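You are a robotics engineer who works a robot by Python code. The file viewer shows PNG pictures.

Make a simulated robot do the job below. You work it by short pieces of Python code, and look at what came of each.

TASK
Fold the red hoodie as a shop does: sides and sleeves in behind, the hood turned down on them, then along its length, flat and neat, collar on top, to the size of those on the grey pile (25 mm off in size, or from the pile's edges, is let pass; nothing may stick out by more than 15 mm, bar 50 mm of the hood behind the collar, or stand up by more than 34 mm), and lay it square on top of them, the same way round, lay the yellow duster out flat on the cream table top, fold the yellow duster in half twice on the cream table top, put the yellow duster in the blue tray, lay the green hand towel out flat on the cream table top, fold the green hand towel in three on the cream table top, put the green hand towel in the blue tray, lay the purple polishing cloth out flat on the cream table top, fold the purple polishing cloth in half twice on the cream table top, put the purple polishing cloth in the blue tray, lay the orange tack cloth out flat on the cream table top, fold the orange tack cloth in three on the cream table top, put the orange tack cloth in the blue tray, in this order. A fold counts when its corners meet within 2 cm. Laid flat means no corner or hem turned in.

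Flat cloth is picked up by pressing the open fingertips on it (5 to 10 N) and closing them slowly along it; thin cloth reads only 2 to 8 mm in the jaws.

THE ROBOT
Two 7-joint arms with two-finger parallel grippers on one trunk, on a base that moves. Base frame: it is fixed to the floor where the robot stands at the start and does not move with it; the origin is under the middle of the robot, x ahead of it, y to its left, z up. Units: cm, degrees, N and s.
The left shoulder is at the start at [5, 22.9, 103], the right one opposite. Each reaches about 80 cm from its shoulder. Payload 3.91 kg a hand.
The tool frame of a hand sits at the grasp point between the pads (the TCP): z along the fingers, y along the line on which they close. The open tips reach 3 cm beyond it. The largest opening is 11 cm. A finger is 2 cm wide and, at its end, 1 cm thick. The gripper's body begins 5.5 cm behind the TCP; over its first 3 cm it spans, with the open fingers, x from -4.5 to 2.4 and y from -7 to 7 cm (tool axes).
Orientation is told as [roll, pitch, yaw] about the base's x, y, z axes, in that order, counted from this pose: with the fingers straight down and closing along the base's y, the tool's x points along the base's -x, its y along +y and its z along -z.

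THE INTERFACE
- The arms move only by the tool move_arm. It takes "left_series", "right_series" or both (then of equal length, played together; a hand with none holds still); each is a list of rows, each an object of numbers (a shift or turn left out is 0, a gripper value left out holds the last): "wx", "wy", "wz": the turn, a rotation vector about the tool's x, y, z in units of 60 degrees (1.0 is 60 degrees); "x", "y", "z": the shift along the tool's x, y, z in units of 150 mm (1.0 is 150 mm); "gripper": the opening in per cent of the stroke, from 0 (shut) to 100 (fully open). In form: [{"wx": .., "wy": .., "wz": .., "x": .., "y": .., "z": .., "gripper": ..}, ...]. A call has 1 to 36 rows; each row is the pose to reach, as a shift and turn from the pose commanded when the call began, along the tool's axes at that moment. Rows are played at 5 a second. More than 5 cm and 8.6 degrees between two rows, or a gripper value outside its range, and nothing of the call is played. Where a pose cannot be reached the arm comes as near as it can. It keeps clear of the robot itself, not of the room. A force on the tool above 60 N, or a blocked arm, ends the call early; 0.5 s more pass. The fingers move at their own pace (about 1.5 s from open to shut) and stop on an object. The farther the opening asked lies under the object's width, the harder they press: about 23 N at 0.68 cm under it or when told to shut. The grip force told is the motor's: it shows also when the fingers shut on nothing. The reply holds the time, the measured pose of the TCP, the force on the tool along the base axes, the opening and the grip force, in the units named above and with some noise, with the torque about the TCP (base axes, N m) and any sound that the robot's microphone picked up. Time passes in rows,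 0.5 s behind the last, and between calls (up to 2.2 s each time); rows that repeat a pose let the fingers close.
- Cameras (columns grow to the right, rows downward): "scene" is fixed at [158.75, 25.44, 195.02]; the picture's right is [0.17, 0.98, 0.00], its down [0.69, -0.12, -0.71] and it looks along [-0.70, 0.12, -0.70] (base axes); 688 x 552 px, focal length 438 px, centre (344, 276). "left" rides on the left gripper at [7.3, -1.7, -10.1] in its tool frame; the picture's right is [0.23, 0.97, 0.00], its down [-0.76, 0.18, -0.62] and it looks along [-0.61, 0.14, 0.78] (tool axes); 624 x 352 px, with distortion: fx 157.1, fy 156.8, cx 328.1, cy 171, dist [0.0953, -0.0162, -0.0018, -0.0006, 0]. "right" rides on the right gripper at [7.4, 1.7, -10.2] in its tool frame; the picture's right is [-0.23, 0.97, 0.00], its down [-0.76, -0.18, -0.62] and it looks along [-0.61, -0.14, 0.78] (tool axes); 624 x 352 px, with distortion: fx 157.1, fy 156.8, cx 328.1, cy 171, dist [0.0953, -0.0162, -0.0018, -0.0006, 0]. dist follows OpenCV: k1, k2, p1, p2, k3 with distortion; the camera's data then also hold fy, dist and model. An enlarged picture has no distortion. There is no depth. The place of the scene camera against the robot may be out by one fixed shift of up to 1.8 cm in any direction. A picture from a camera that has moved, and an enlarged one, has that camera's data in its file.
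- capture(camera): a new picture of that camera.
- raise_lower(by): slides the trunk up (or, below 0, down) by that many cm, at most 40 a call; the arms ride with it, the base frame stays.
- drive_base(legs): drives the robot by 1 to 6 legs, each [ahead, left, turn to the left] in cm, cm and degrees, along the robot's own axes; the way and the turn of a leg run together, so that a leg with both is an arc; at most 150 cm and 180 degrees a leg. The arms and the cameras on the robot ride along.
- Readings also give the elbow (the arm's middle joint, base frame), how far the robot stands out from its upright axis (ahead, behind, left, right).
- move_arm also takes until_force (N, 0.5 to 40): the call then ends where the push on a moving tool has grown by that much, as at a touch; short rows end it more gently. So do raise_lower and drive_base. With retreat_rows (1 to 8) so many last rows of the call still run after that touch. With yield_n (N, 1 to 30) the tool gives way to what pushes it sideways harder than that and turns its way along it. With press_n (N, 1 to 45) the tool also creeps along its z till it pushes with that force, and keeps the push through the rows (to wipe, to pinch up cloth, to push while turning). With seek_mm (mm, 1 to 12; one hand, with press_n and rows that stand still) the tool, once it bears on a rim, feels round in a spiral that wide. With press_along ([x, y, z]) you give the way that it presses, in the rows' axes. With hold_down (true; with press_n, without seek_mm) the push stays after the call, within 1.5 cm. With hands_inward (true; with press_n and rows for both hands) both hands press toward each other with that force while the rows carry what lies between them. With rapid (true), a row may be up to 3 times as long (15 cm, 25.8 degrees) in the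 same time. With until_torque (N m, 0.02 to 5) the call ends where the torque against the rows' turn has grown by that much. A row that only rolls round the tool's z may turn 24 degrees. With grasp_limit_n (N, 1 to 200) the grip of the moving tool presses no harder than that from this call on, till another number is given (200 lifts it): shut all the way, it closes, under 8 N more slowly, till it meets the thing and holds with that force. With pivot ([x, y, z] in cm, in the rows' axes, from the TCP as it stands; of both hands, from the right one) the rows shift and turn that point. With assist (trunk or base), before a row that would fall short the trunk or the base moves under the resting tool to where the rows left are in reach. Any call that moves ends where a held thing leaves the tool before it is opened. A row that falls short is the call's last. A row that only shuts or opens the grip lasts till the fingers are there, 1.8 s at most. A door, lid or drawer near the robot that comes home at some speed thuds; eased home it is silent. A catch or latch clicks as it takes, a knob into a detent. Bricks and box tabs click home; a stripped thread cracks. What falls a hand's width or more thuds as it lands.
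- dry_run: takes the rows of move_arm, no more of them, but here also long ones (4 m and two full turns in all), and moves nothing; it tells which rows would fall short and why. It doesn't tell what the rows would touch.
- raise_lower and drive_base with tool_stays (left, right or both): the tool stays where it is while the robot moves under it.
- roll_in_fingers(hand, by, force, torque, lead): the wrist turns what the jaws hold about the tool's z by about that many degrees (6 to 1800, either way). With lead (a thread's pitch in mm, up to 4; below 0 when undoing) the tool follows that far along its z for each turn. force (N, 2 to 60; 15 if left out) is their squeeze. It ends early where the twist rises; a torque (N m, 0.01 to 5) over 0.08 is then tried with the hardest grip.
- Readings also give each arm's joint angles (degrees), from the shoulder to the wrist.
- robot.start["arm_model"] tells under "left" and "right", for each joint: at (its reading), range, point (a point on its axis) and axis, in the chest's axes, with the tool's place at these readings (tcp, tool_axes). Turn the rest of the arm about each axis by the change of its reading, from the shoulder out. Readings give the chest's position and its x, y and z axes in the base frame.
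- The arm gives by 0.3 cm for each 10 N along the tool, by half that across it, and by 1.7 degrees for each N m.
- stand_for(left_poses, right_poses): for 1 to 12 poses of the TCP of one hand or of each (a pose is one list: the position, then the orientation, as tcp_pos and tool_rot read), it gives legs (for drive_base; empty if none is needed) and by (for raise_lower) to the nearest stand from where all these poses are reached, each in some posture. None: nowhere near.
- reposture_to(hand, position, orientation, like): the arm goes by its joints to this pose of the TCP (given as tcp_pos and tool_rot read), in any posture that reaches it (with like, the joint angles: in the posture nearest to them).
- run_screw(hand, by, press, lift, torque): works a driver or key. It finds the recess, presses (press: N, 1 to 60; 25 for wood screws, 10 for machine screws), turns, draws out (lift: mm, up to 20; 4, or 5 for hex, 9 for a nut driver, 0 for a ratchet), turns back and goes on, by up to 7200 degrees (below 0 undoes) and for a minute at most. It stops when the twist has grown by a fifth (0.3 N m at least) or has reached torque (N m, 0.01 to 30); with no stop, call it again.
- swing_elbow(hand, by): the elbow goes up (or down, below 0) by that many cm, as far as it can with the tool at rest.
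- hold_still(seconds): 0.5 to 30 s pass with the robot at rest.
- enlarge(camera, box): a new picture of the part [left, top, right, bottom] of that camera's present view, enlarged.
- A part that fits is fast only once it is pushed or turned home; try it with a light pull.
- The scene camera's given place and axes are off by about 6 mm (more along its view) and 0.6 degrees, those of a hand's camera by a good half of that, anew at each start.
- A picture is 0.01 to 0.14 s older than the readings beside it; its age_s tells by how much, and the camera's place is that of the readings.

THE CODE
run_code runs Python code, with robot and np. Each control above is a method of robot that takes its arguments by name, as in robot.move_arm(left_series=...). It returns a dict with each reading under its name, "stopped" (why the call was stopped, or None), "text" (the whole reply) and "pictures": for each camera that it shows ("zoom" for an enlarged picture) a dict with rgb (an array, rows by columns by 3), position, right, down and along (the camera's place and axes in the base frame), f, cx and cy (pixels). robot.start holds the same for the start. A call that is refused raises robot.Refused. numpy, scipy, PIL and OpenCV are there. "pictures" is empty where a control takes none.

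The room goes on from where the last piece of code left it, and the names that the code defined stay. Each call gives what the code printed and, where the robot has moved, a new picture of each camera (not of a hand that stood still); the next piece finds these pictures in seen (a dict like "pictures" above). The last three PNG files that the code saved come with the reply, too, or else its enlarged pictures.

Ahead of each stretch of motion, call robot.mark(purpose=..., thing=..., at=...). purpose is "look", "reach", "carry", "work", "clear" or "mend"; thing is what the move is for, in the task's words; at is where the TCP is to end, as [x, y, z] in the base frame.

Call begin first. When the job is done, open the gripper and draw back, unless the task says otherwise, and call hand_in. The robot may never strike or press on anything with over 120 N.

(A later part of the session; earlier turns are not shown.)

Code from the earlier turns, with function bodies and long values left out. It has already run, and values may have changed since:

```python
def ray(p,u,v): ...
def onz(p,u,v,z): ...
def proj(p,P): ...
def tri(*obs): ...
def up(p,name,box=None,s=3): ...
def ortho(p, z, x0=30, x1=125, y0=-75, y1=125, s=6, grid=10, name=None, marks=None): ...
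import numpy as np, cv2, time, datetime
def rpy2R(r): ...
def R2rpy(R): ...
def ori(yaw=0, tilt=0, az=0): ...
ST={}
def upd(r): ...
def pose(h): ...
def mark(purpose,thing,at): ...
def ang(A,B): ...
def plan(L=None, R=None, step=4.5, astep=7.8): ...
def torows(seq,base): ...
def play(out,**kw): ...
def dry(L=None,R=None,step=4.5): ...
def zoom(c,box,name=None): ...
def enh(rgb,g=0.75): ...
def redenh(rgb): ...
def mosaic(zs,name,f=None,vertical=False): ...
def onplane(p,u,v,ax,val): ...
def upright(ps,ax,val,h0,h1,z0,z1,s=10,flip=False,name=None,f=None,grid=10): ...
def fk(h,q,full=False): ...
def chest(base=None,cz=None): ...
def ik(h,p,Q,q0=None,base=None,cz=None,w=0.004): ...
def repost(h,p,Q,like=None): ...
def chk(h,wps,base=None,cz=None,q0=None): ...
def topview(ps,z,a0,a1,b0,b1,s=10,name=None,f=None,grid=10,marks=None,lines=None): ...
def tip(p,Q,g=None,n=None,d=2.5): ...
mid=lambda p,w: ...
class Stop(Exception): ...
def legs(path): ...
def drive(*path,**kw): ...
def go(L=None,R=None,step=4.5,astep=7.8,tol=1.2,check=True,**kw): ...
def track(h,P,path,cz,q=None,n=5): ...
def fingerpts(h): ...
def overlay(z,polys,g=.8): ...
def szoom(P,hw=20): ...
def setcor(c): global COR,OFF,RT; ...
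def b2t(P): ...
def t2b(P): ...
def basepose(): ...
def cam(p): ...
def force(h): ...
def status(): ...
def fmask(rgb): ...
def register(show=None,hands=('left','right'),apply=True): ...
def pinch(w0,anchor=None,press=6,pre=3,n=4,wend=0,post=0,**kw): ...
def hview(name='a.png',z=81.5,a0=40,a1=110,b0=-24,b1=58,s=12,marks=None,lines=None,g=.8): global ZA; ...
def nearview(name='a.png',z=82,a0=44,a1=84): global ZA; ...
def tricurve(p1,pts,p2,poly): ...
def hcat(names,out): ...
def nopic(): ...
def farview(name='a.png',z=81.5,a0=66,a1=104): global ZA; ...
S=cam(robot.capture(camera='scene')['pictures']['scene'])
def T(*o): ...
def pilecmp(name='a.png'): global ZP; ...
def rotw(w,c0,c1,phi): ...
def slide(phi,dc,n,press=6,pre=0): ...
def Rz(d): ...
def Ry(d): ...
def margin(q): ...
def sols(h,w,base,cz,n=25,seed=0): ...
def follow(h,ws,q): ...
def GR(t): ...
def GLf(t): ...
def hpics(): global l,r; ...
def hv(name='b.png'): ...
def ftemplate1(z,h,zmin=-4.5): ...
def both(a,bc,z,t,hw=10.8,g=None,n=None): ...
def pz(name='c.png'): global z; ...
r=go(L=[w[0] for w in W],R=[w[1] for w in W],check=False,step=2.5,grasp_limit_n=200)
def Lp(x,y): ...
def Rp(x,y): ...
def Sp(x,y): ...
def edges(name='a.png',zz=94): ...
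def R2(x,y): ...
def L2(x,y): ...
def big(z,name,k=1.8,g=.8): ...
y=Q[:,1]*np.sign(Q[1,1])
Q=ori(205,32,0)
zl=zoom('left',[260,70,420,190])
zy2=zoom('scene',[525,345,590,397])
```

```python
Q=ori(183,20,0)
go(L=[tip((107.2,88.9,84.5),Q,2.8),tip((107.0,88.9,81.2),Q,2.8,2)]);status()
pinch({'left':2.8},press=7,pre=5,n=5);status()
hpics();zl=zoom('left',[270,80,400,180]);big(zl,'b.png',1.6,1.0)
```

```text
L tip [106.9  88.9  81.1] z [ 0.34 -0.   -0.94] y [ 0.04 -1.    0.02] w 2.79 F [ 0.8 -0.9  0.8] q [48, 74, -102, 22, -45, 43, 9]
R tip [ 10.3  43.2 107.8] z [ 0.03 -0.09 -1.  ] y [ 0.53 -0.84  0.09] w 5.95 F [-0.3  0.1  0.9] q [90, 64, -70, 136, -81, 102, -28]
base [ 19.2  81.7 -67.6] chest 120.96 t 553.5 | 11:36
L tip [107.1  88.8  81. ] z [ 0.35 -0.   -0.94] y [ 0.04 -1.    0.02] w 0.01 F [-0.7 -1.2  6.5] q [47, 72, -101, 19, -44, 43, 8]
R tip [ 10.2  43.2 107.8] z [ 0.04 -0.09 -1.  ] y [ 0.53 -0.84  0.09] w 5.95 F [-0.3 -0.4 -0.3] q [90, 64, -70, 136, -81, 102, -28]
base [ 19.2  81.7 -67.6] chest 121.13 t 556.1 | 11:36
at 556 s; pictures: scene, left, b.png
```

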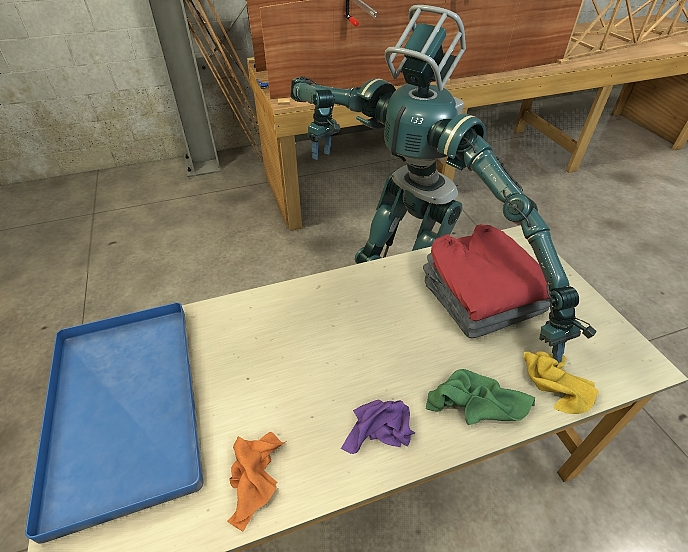

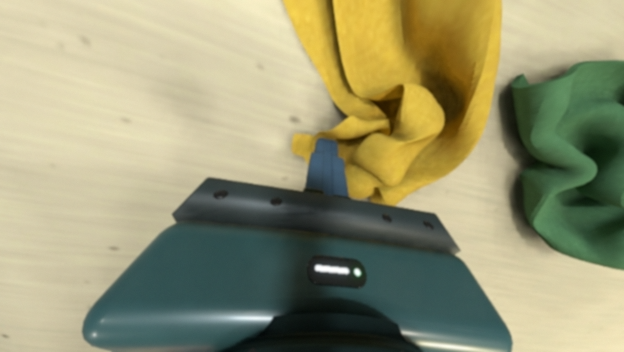

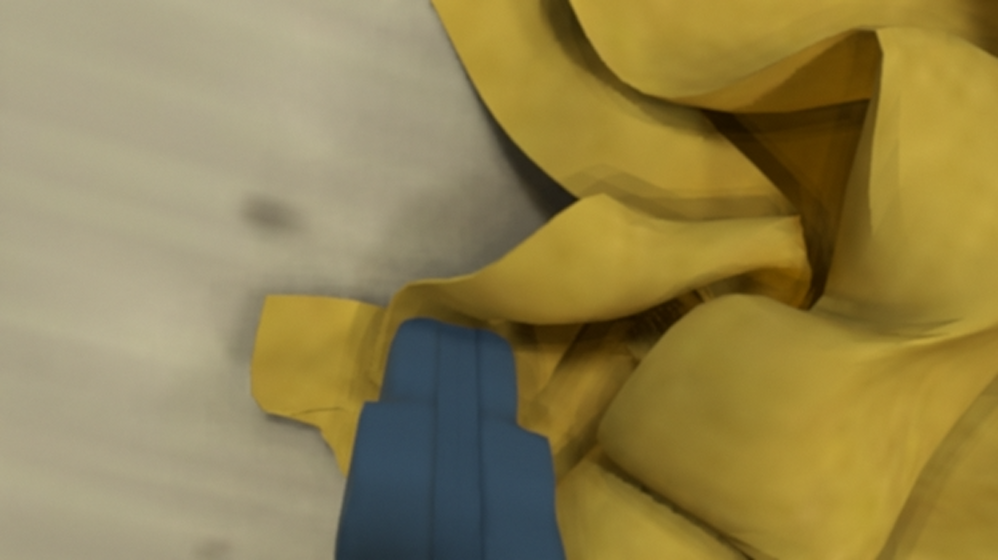

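```python
Q=ori(100,22,0)
go(L=[tip((107,88.8,84.5),ori(175,21,0),1),tip((106.8,88.5,88),Q,5.5)],astep=7.8);status()
hpics();zl=zoom('left',[250,60,430,200]);big(zl,'b.png',1.6,1.0)
topview([zl],80.8,98,114,78,96,s=40,name='a.png',grid=2);print(zl['position'])
zy2=zoom('scene',[525,345,590,397]);big(zy2,'c.png',1.2,1.1)
```

```text
L tip [106.8  88.6  87.7] z [ 0.37  0.   -0.93] y [-0.92 -0.17 -0.37] w 5.51 F [-0.7 -0.7  0.3] q [62, 88, -97, 44, -72, 45, -58]
R tip [ 10.3  43.2 107.8] z [ 0.03 -0.09 -1.  ] y [ 0.53 -0.84  0.09] w 5.95 F [ 0.2  0.4 -0.1] q [90, 64, -70, 136, -81, 102, -28]
base [ 19.2  81.7 -67.6] chest 120.99 t 558.8 | 11:36
[104.71927315  81.43001349 100.47      ]
at 559 s; pictures: scene, left, b.png, a.png, c.png
```

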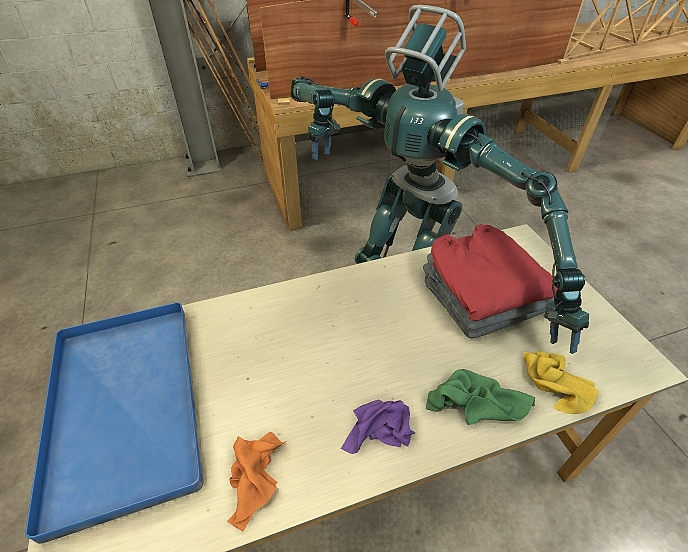

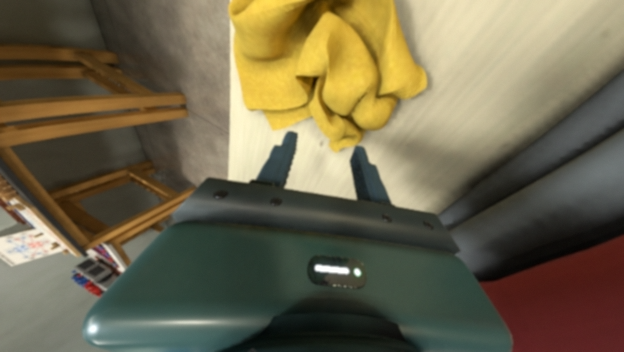

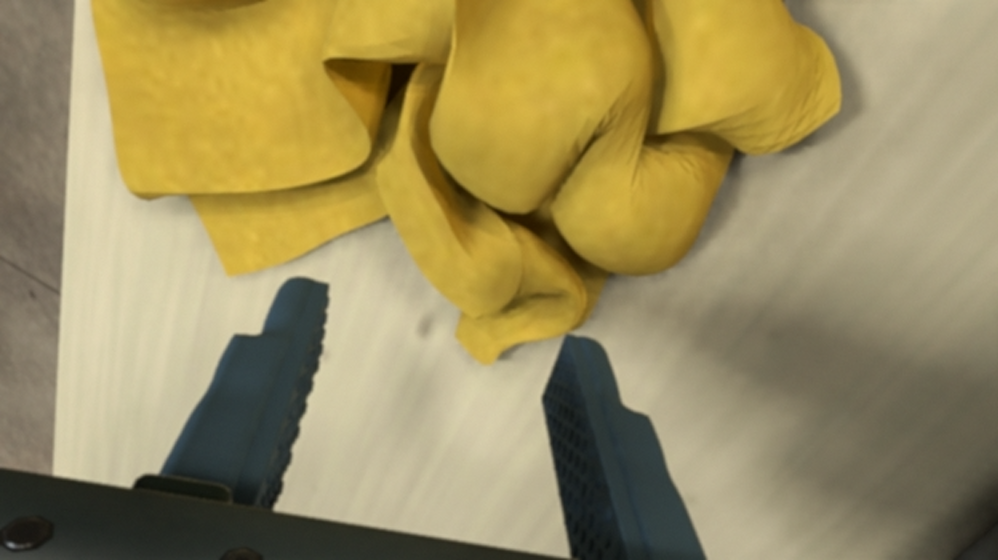

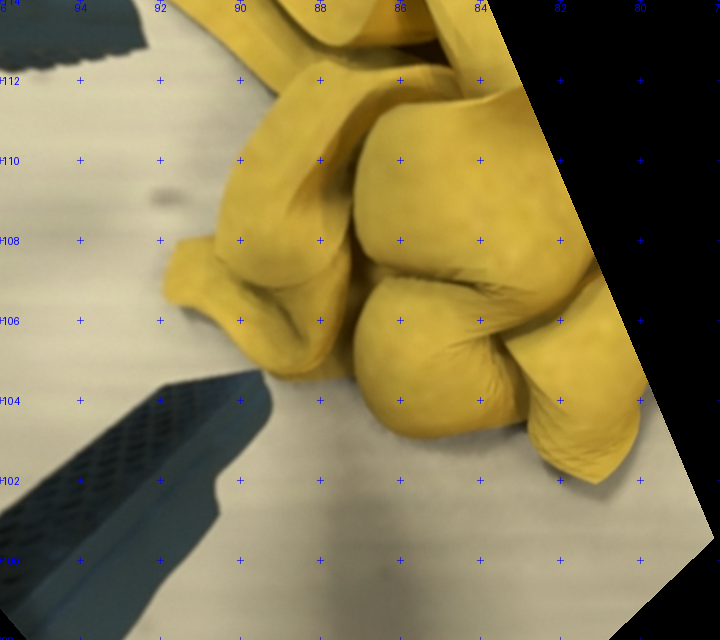

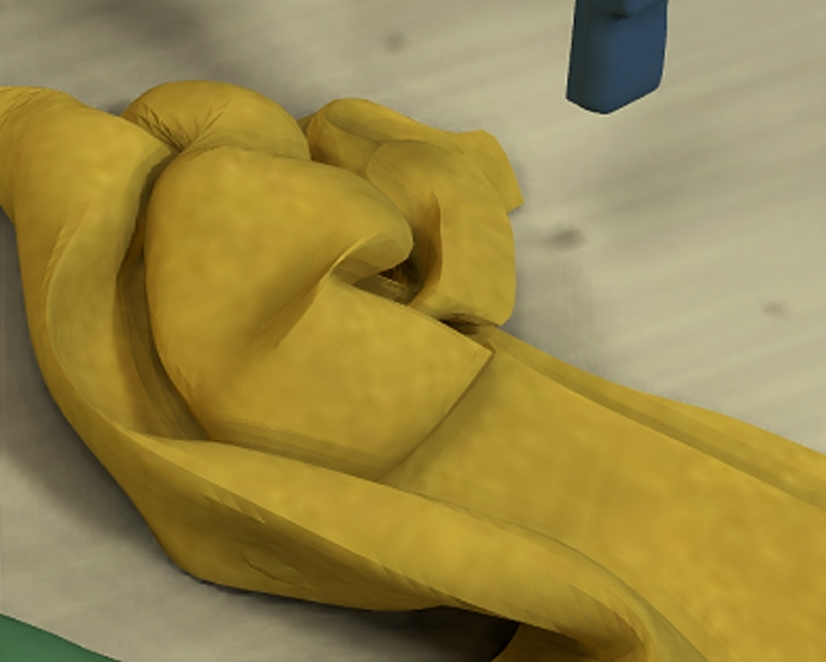

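```python
Q=ori(92,21,0)
def zc(w,t): return 80.2+0.5*np.cos(np.radians(t))+(w/2+1)*np.sin(np.radians(t))
W=[tip((106.3,89.5,zc(5.5,21)+.05),Q,5.5,3)]+[tip((106.3,89.5,zc(max(w,.6),21)+.05),Q,w,1) for w in(4.2,2.9,1.6,0,0)]
go(L=W);status()
if ST['left_width']>0.08:
    mark('carry','yellow duster',[75,35,125])
    go(L=[tip((106,89,90),ori(92,24,0))],step=3);status()
hpics();zl=zoom('left',[250,60,430,200]);big(zl,'b.png',1.6,1.0)
```

```text
L tip [106.2  89.5  81.3] z [ 0.37  0.   -0.93] y [-0.93 -0.04 -0.36] w 0.24 F [0.4 0.6 3.2] q [48, 80, -100, 33, -52, 38, -75]
R tip [ 10.3  43.2 107.8] z [ 0.03 -0.09 -1.  ] y [ 0.53 -0.84  0.09] w 5.95 F [-0.6 -0.5  0. ] q [90, 64, -70, 136, -81, 102, -28]
base [ 19.2  81.7 -67.6] chest 120.99 t 560.9 | 11:37
L tip [106.   89.   89.8] z [ 0.4  -0.   -0.92] y [-0.92 -0.04 -0.4 ] w 0.15 F [-0.3  0.7  0. ] q [61, 94, -94, 53, -80, 45, -59]
R tip [ 10.3  43.2 107.8] z [ 0.03 -0.09 -1.  ] y [ 0.53 -0.84  0.09] w 5.95 F [-0.9 -0.1  0.3] q [90, 64, -70, 136, -81, 102, -28]
base [ 19.2  81.7 -67.6] chest 120.99 t 562.2 | 11:37
at 562 s; pictures: scene, left, b.png
```

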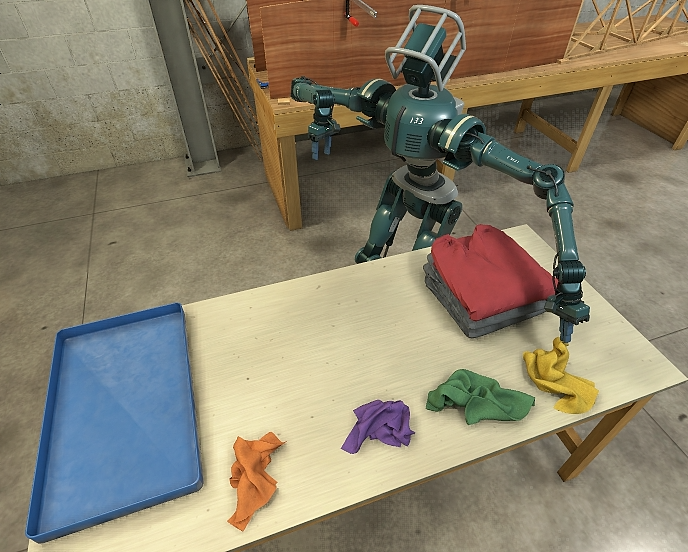

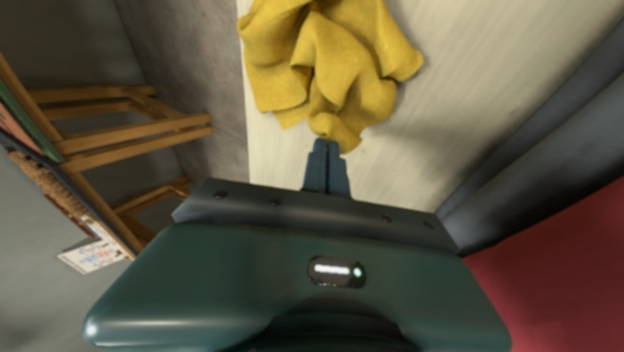

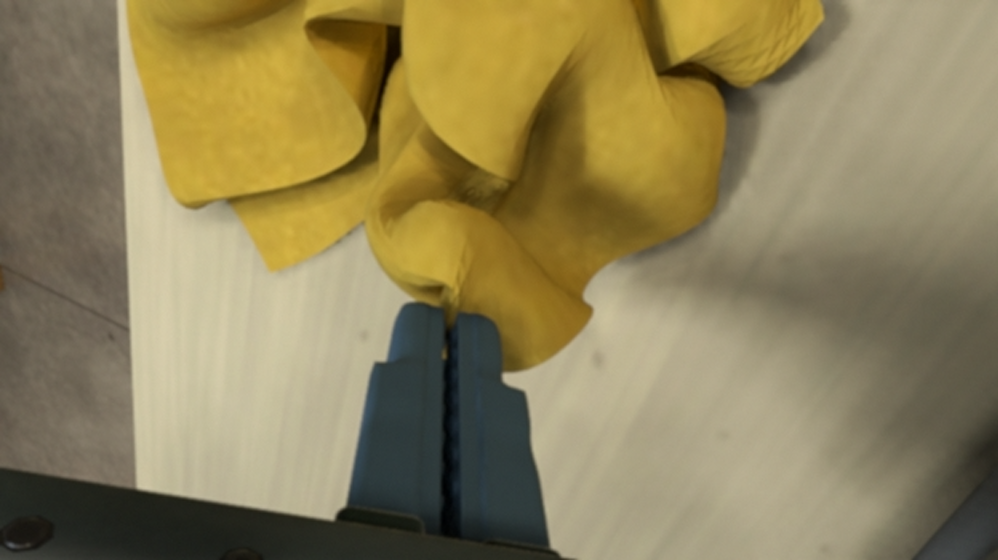

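```python
go(L=[tip((107,86,108),ori(92,32,0)),tip((104,82,132),ori(92,42,0))],step=4);status()
z=zoom('scene',[500,170,688,420]);big(z,'a.png',1.3,.9)
P=pose('left')[0]
print(ST['left_width'])
```

```text
L tip [104.3  82.  132. ] z [ 0.66 -0.   -0.75] y [-0.75 -0.03 -0.66] w 0.15 F [-0.4 -0.   0. ] q [104, 77, -39, 60, -153, 105, -70]
R tip [ 10.3  43.2 107.8] z [ 0.03 -0.09 -1.  ] y [ 0.53 -0.84  0.09] w 5.95 F [ 0.2  0.5 -0.1] q [89, 65, -70, 136, -81, 102, -28]
base [ 19.2  81.7 -67.6] chest 121.34 t 565.2 | 11:37
0.15
at 566 s; pictures: scene, left, a.png
```

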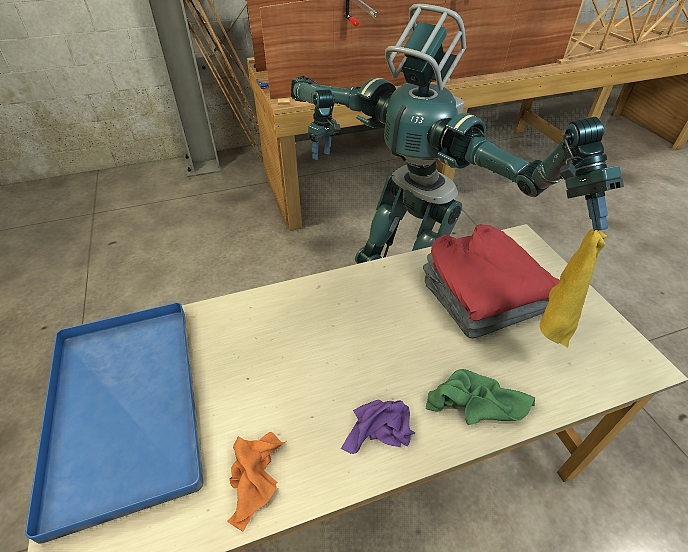

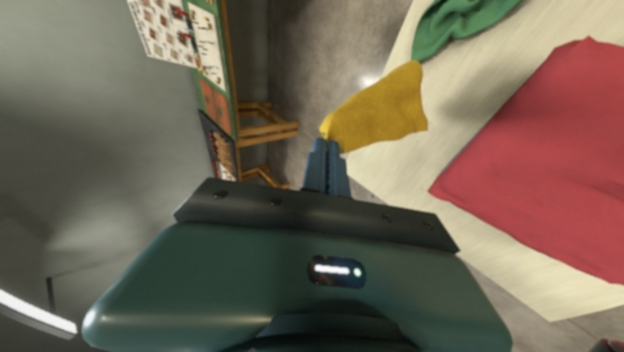

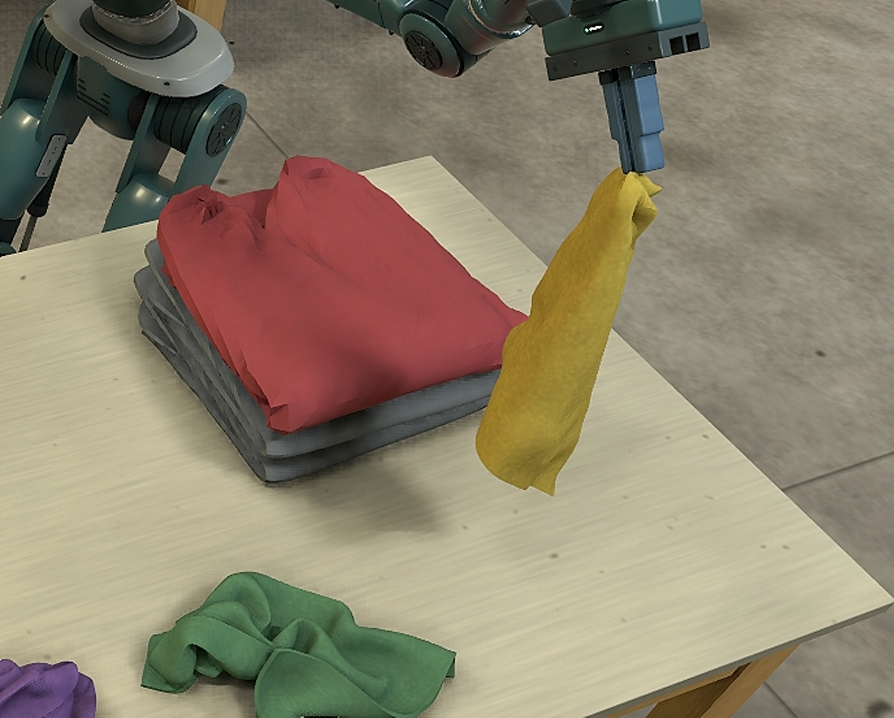

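```python
drive([19.2,36,-67.6]);
go(L=[tip((80,36,124),ori(90,25,0))])
drive([19.2,24,0],[27,22,0],tool_stays='left');status()
register()
def hang(name='a.png',h='left',k=1.5):
    global zh
    p=pose(h)[0];u0,v0=proj(S,p+[0,0,2]);u1,v1=proj(S,p-[0,0,48]);c=((u0+u1)/2,(v0+v1)/2);hh=(v1-v0)/2+5
    zh=zoom('scene',[c[0]-hh*1.25,c[1]-hh,c[0]+hh*1.25,c[1]+hh]);big(zh,name,k,1.0)
hang()
```

```text
L tip [ 96.4  36.7 129.5] z [ 0.6  -0.01 -0.8 ] y [-0.8  -0.03 -0.6 ] w 0.15 F [0.4 0.4 0.2] q [92, 88, -38, 81, -134, 115, -56]
R tip [  9.9  -1.6 107.8] z [ 0.04 -0.09 -1.  ] y [ 0.52 -0.85  0.09] w 5.95 F [ 0.8 -0.4 -0.2] q [89, 65, -70, 136, -81, 102, -28]
base [ 18.5  37.1 -68.2] chest 121.36 t 573.4 | 11:38
Traceback (most recent call last):
  File "code200", line 2, in <module>
    go(L=[tip((80,36,124),ori(90,25,0))])
    ~~^^^^^^^^^^^^^^^^^^^^^^^^^^^^^^^^^^^
  File "code63", line 17, in go
    if e>tol: status(); raise Stop(f'{h} fell short by {e:.1f}')
                        ^^^^^^^^^^^^^^^^^^^^^^^^^^^^^^^^^^^^^^^^
Stop: left fell short by 16.8
at 574 s; pictures: scene, right, left
```

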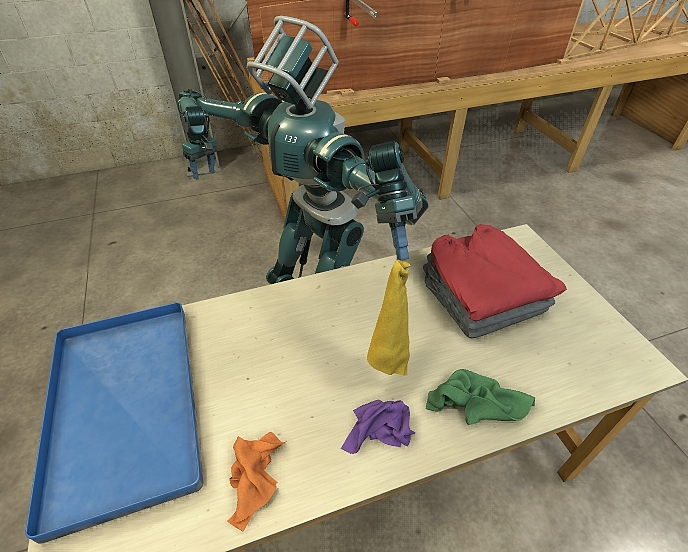

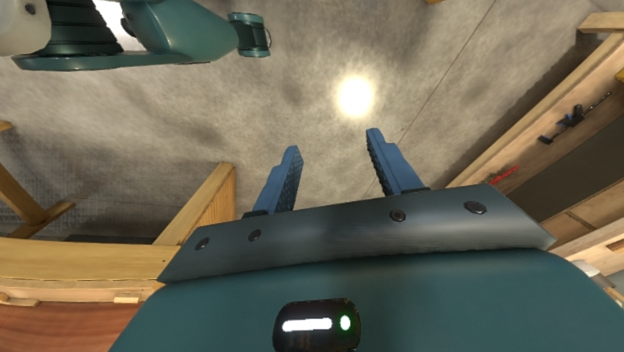

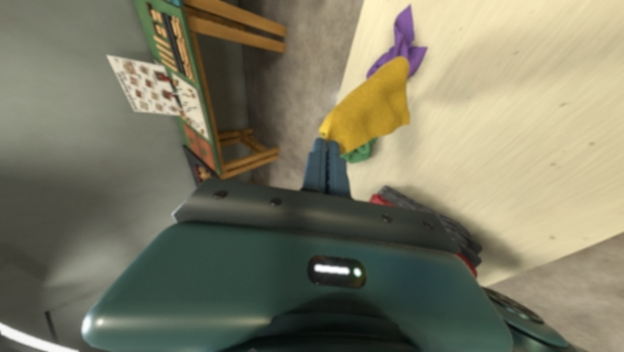

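```python
W=[tip((90,36,121),ori(90,36,0)),tip((80,36,120),ori(90,30,0))]
d=dry(L=W)
if 'every row' not in d['text']:
    upd(robot.swing_elbow(hand='left',by=18));status()
    d=dry(L=W)
```

```text
dry 6 rows: every row is in reach
at 577 s; pictures: scene
```

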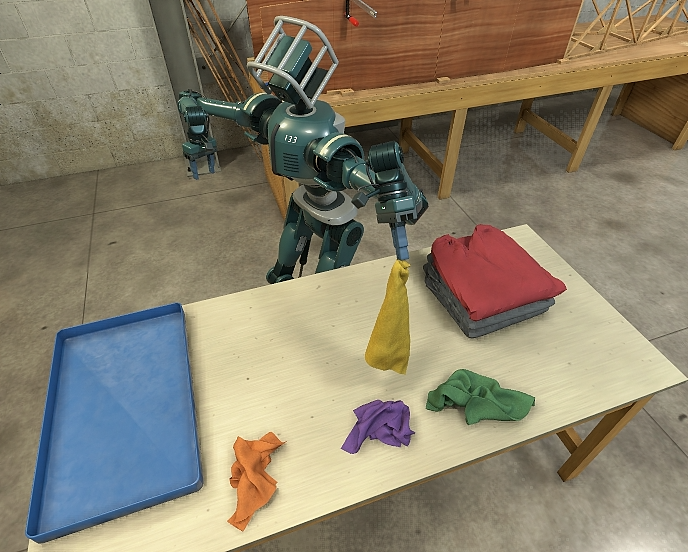

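```python
go(L=W)
drive([19.2,24,0],[27,22,0],tool_stays='left');status()
register()
def hang(name='a.png',h='left',k=1.5,L=44):
    global zh
    p=pose(h)[0];u0,v0=proj(S,p+[0,0,2]);u1,v1=proj(S,p-[0,0,L]);c=((u0+u1)/2,(v0+v1)/2);hh=(v1-v0)/2+5
    zh=zoom('scene',[c[0]-hh*1.25,c[1]-hh,c[0]+hh*1.25,c[1]+hh]);big(zh,name,k,1.0)
hang()
```

```text
L tip [ 80.1  35.9 120. ] z [ 0.5   0.   -0.87] y [-0.87  0.01 -0.5 ] w 0.15 F [-0.5 -0.8  1.4] q [90, 30, -57, 101, -113, 110, -31]
R tip [ 60.2  -0.2 107.8] z [ 0.09 -0.   -1.  ] y [0.98 0.18 0.09] w 5.95 F [-0.7  0.4  0.3] q [90, 65, -70, 136, -81, 102, -28]
base [27.7 21.9  0.7] chest 121.23 t 591.0 | 11:39
left score 0.74 shift [ 0.05 -0.44]
right score 0.57 shift [ 0.07 -1.12]
COR [-0.42 -1.44  1.28]
at 592 s; pictures: scene, right, left, a.png
```

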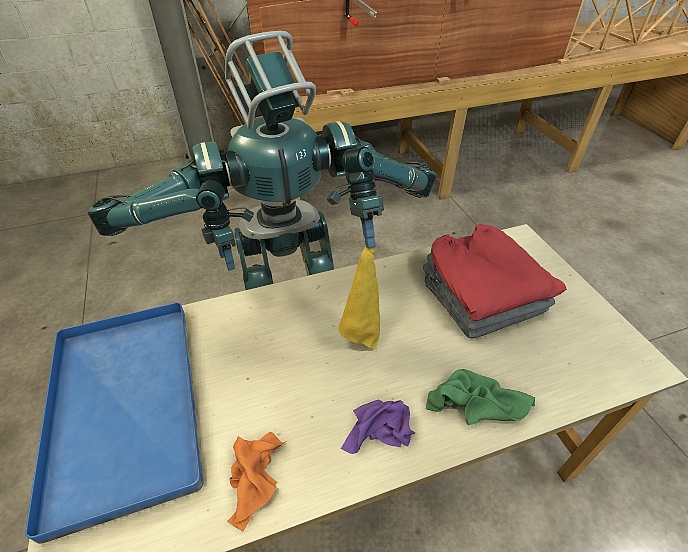

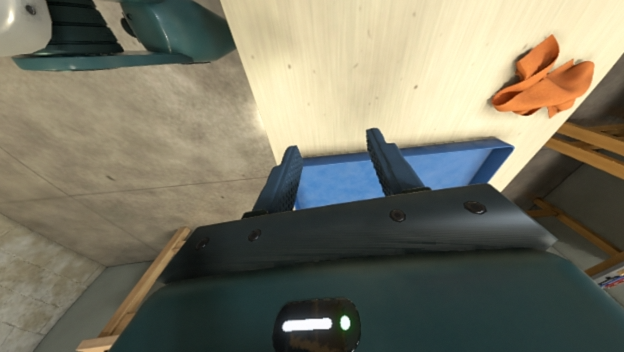

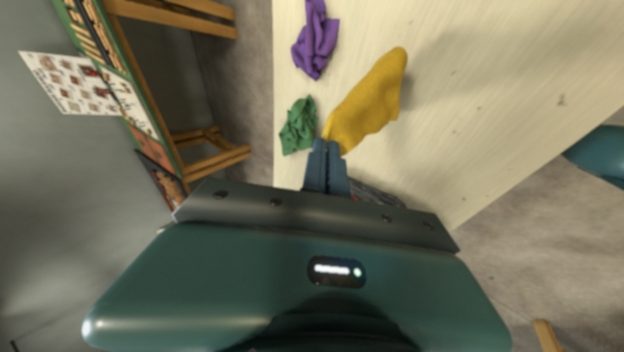

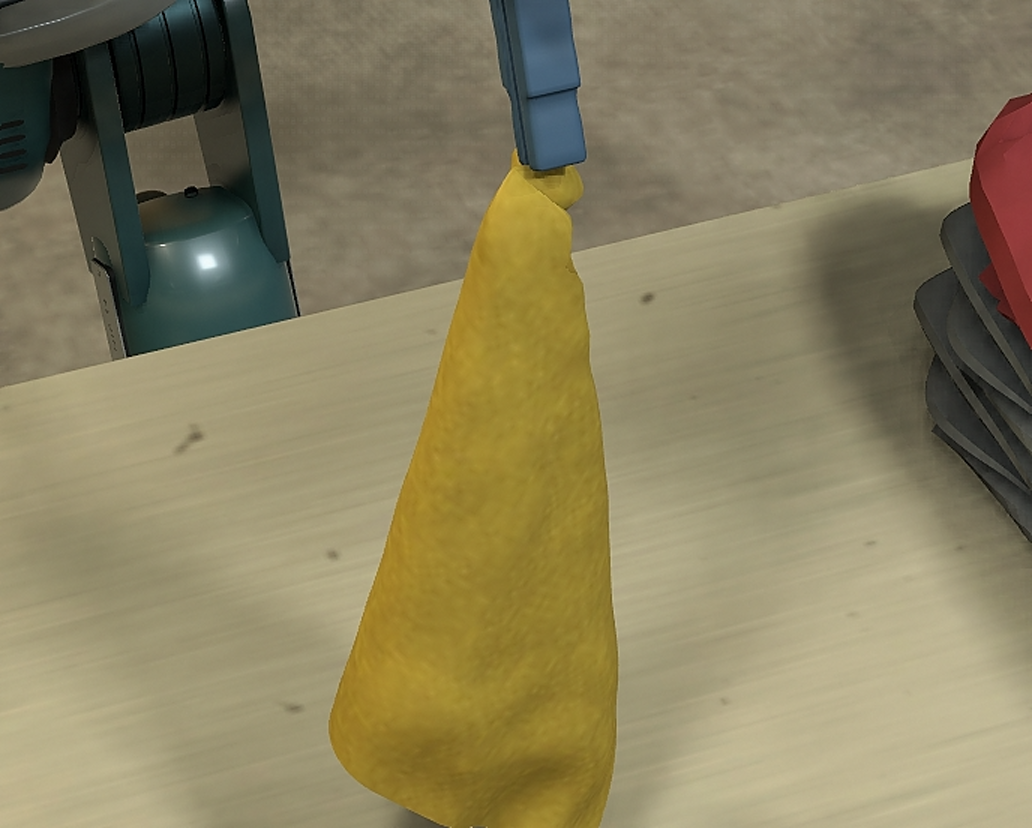

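```python
mark('reach','yellow duster: second corner',[74,30,95])
W=[tip((62,20,98),ori(10,45,40),5)]
chk('right',W);d=dry(R=W)
go(R=W);status()
z=zoom('scene',[295,235,445,355]);big(z,'a.png',1.5,1.0)
hpics();big(r,'b.png',2,1.0)
```

```text
r [ 61.  19. 100.] [  80   35 -103  141 -153   72  -72] err 1.7 elbow [ 60. -18. 116.]
dry 13 rows: right hand would fall short: row 4, 5, 6, 7, 8, 9, 10, 11, 12, 13 (row 4: joint 4 at its end (1 is at the shoulder); short by 0.8 cm and 4.0 degrees; the last pose is in reach with the trunk moved by 5.0 cm; with assist the robot looks for a place from which the rows are in reach)
Traceback (most recent call last):
  File "code203", line 4, in <module>
    go(R=W);status()
    ~~^^^^^
  File "code63", line 11, in go
    if e>0.8: raise Stop(f'{h} row {i} {p.round(1)} err {e:.1f} q {q.round()} (nothing moved)')
              ^^^^^^^^^^^^^^^^^^^^^^^^^^^^^^^^^^^^^^^^^^^^^^^^^^^^^^^^^^^^^^^^^^^^^^^^^^^^^^^^^
Stop: right row 2 [ 60.2   3.5 107.8] err 1.1 q [ 88.  56. -75. 141. -94.  97. -35.] (nothing moved)
at 592 s; pictures: scene
```

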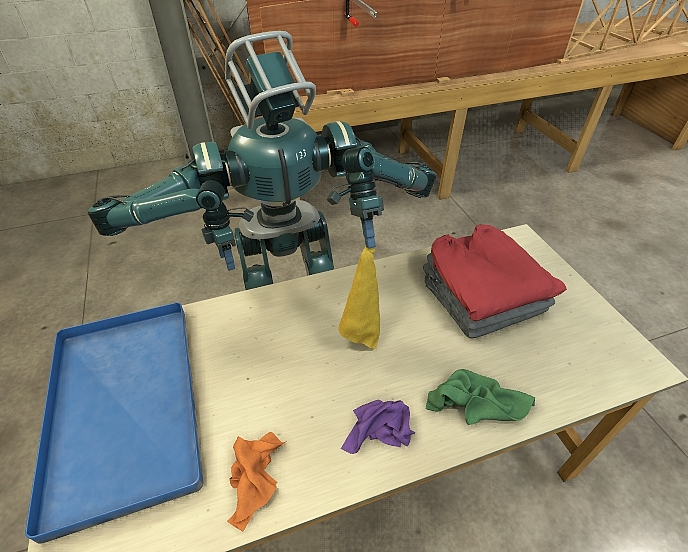

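```python
W=[tip((66,8,101),ori(-35,18,50),5),tip((68,22,96),ori(15,38,58),5)]
chk('right',W)
go(R=W);status()
z=zoom('scene',[295,235,445,355]);big(z,'a.png',1.5,1.0)
hpics();big(r,'b.png',2,1.0)
```

```text
r [ 66.   7. 103.] [  79   54  -78  131 -101   81  -68] err 0.0 elbow [ 53. -26. 118.]
r [67. 21. 98.] [  73   38  -90  125 -128   57 -100] err 0.0 elbow [ 58. -19. 114.]
L tip [ 80.1  35.1 120. ] z [ 0.5   0.   -0.87] y [-0.87 -0.   -0.5 ] w 0.15 F [-1.2 -0.6 -0.1] q [90, 30, -57, 101, -113, 110, -31]
R tip [68.1 21.9 96.1] z [ 0.33  0.52 -0.79] y [-0.34  0.84  0.42] w 4.97 F [-0.2 -0.2  0.8] q [70, 39, -86, 125, -128, 59, -103]
base [27.8 20.8  1. ] chest 121.27 t 595.2 | 11:39
at 595 s; pictures: scene, right, a.png, b.png
```

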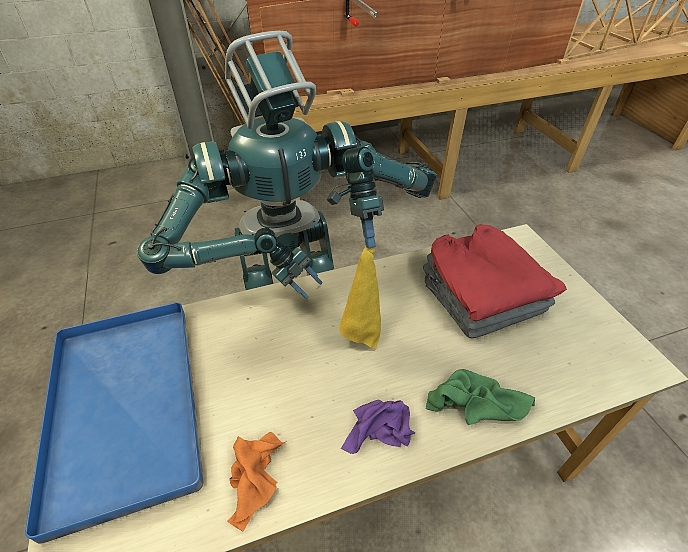

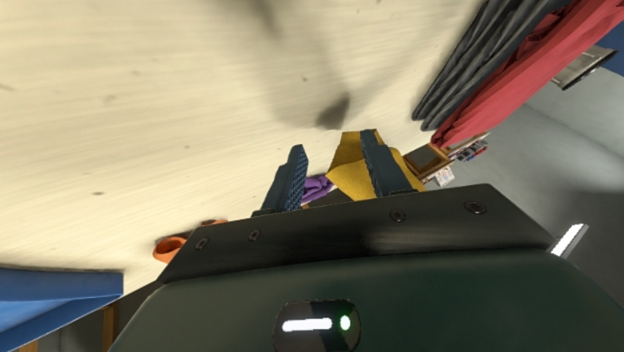

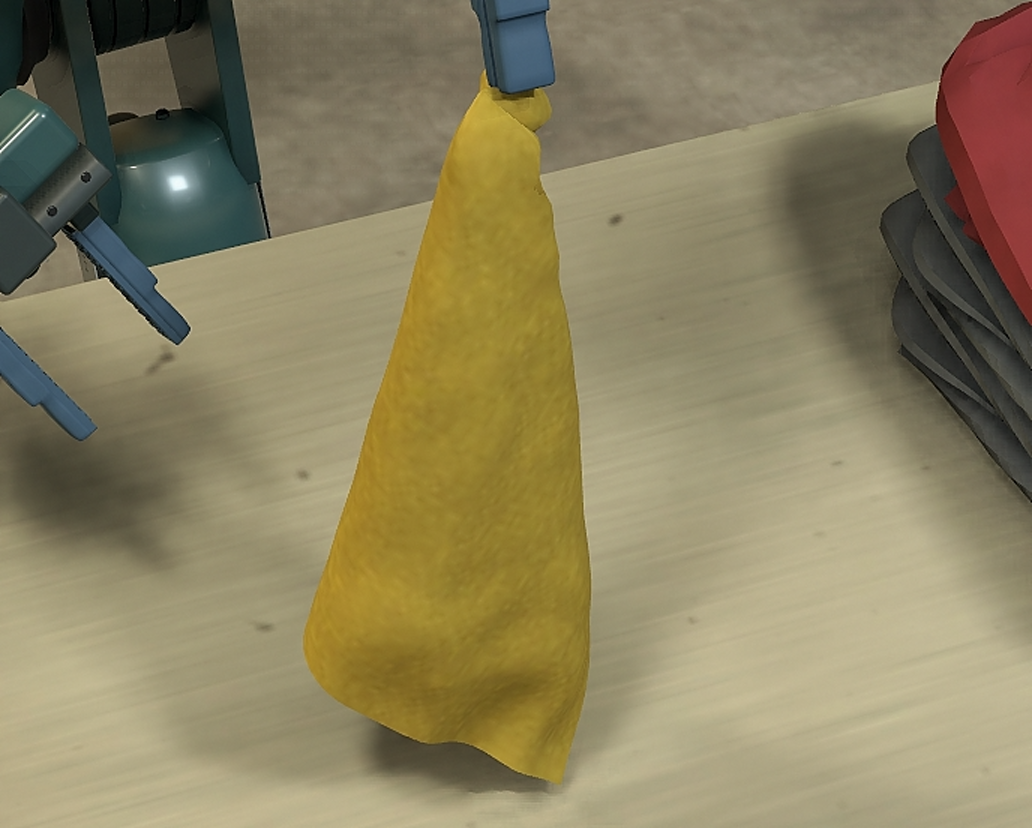

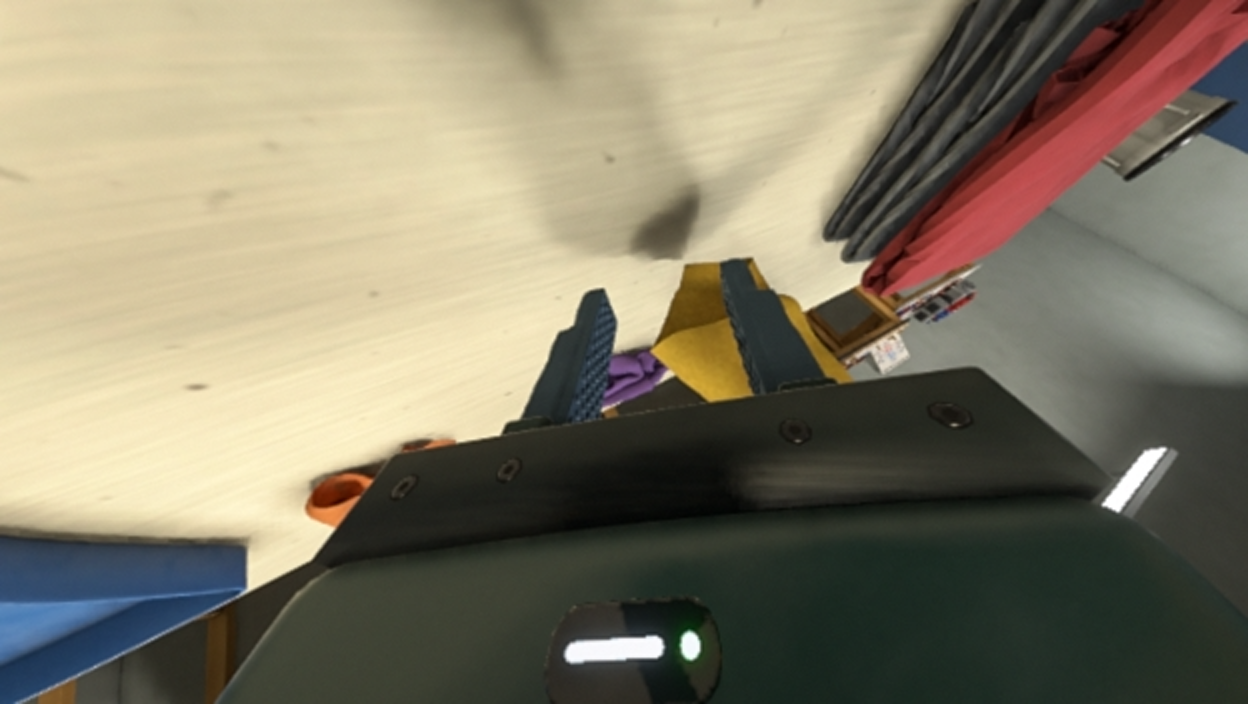

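```python
zr=zoom('right',[300,110,450,210]);big(zr,'b.png',1.8,1.0)
zl=zoom('left',[300,30,440,165]);big(zl,'c.png',1.8,1.0)
print(zr['position'],zl['position'])
print(tri((z,560/1.5,782/1.5),(r,752/2,258/2)),tri((z,425/1.5,742/1.5),(r,685/2,265/2)))
```

```text
[ 56.70978102  15.61932255 103.56      ] [ 75.06778461  27.69122811 131.59      ]
(array([84.03805011, 40.02536997, 83.97062478]), [4.57, 4.57]) (array([82.06037903, 32.99528842, 83.54797474]), [2.0, 2.0])
at 595 s; pictures: b.png, c.png
```

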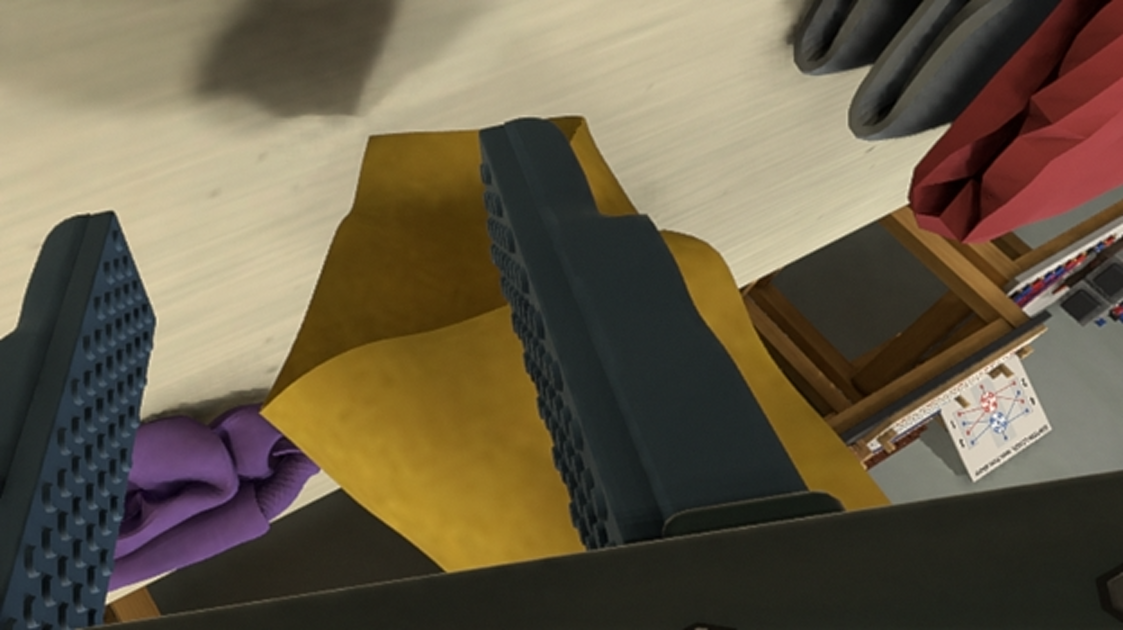

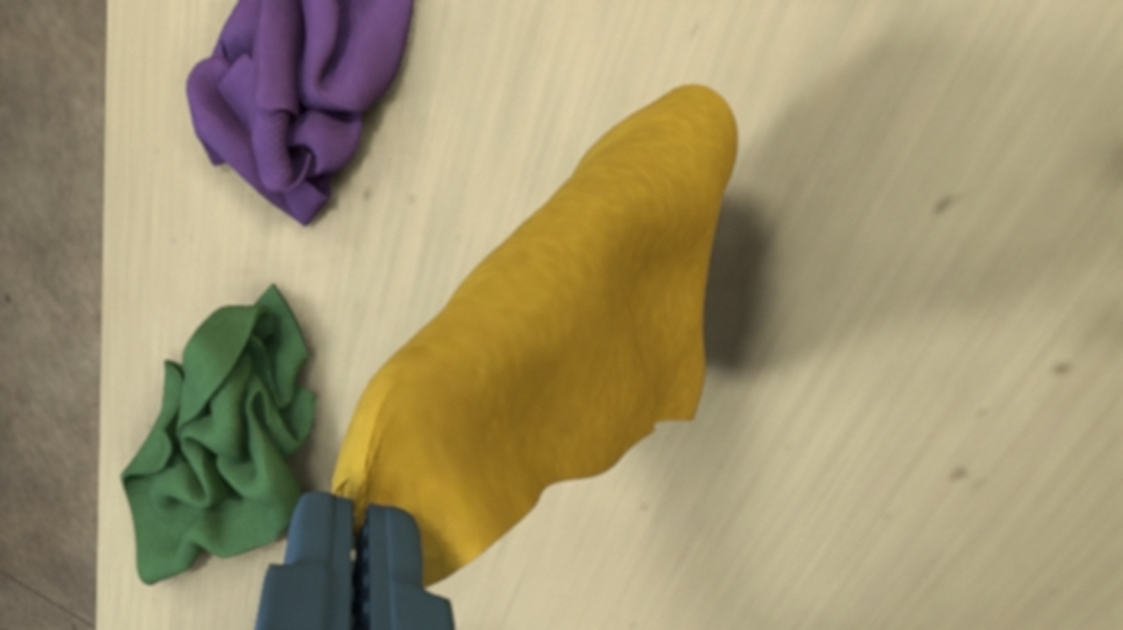

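```python
Z=lambda x,y:(z,x/1.5,y/1.5);Rr=lambda x,y:(zr,x/1.8,y/1.8);Ll=lambda x,y:(zl,x/1.8,y/1.8)
for nm,o in dict(a=[Z(560,782),Rr(370,137)],b=[Z(312,675),Rr(263,410)],b2=[Ll(700,85),Rr(263,410)],c=[Ll(693,418),Rr(582,118)],d=[Ll(693,418),Rr(710,250)],e=[Ll(655,422),Rr(582,118)],f=[Z(590,600),Rr(582,118)],g=[Z(440,742),Rr(350,213)]).items():
    P,e=tri(*o);print(nm,P.round(1),e)
A=upright([r,zr],0,79,20,55,78,110,s=18,flip=True,grid=5,name='a.png')
```

```text
a [85.5 37.3 81.1] [0.47, 0.47]
b [83.5 26.  91.3] [0.46, 0.46]
b2 [82.8 26.2 91.7] [0.07, 0.07]
c [77.3 38.4 89.5] [0.1, 0.1]
d [76.7 37.2 95.7] [0.33, 0.33]
e [78.8 39.7 88.6] [0.14, 0.14]
f [80.2 40.6 87.4] [0.73, 0.73]
g [83.9 32.5 85.1] [1.21, 1.21]
at 595 s; pictures: a.png
```

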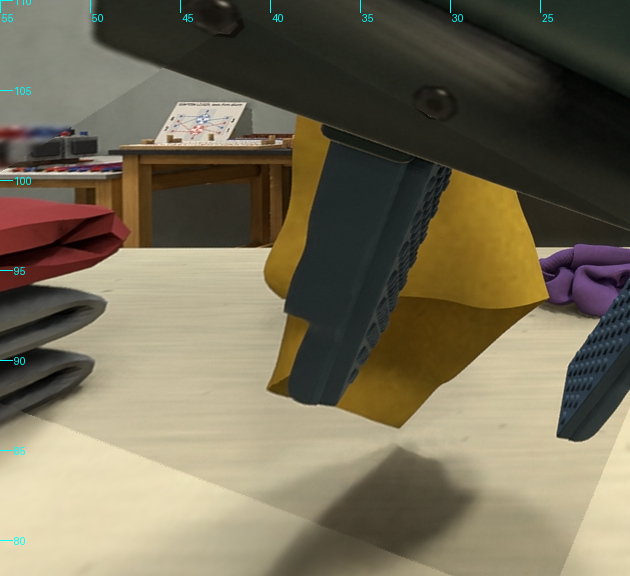

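```python
Lw=[tip((79,33,124),ori(155,30,0)),tip((78,30,126),ori(220,32,0))]
Rw=[tip((69,14,100),ori(-50,48,62),4),tip((68,9,103),ori(-115,62,65),4)]
chk('left',Lw);chk('right',Rw)
d=dry(L=Lw,R=Rw)
if 'every row' in d['text']:
    go(L=Lw,R=Rw,check=False);status()
    hang(L=46);hpics();big(r,'b.png',2,1.0)
```

```text
l [ 78.  33. 126.] [  97   27  -58   98 -109  112   36] err 0.0 elbow [ 60.  57. 126.]
l [ 77.  30. 128.] [ 101   23  -60   97 -107  112  105] err 0.0 elbow [ 61.  55. 128.]
r [ 68.  12. 102.] [  61   60  -73  131 -114   45  -57] err 0.0 elbow [ 49. -28. 113.]
r [ 67.   7. 104.] [ 55  77 -70 132 -84  24 -24] err 0.0 elbow [ 41. -32. 117.]
dry 18 rows: every row is in reach
L tip [ 77.8  30.  126. ] z [ 0.53  0.   -0.85] y [ 0.55 -0.77  0.34] w 0.15 F [ 0.1 -1.1 -0.4] q [113, 26, -76, 96, -97, 100, 108]
R tip [ 67.9   8.9 103. ] z [ 0.38  0.8  -0.47] y [ 0.9  -0.43 -0.  ] w 3.99 F [ 0.4 -0.1  0. ] q [46, 77, -62, 132, -84, 25, -25]
base [27.8 20.8  1. ] chest 121.19 t 599.2 | 11:41
at 601 s; pictures: scene, right, left, a.png, b.png
```

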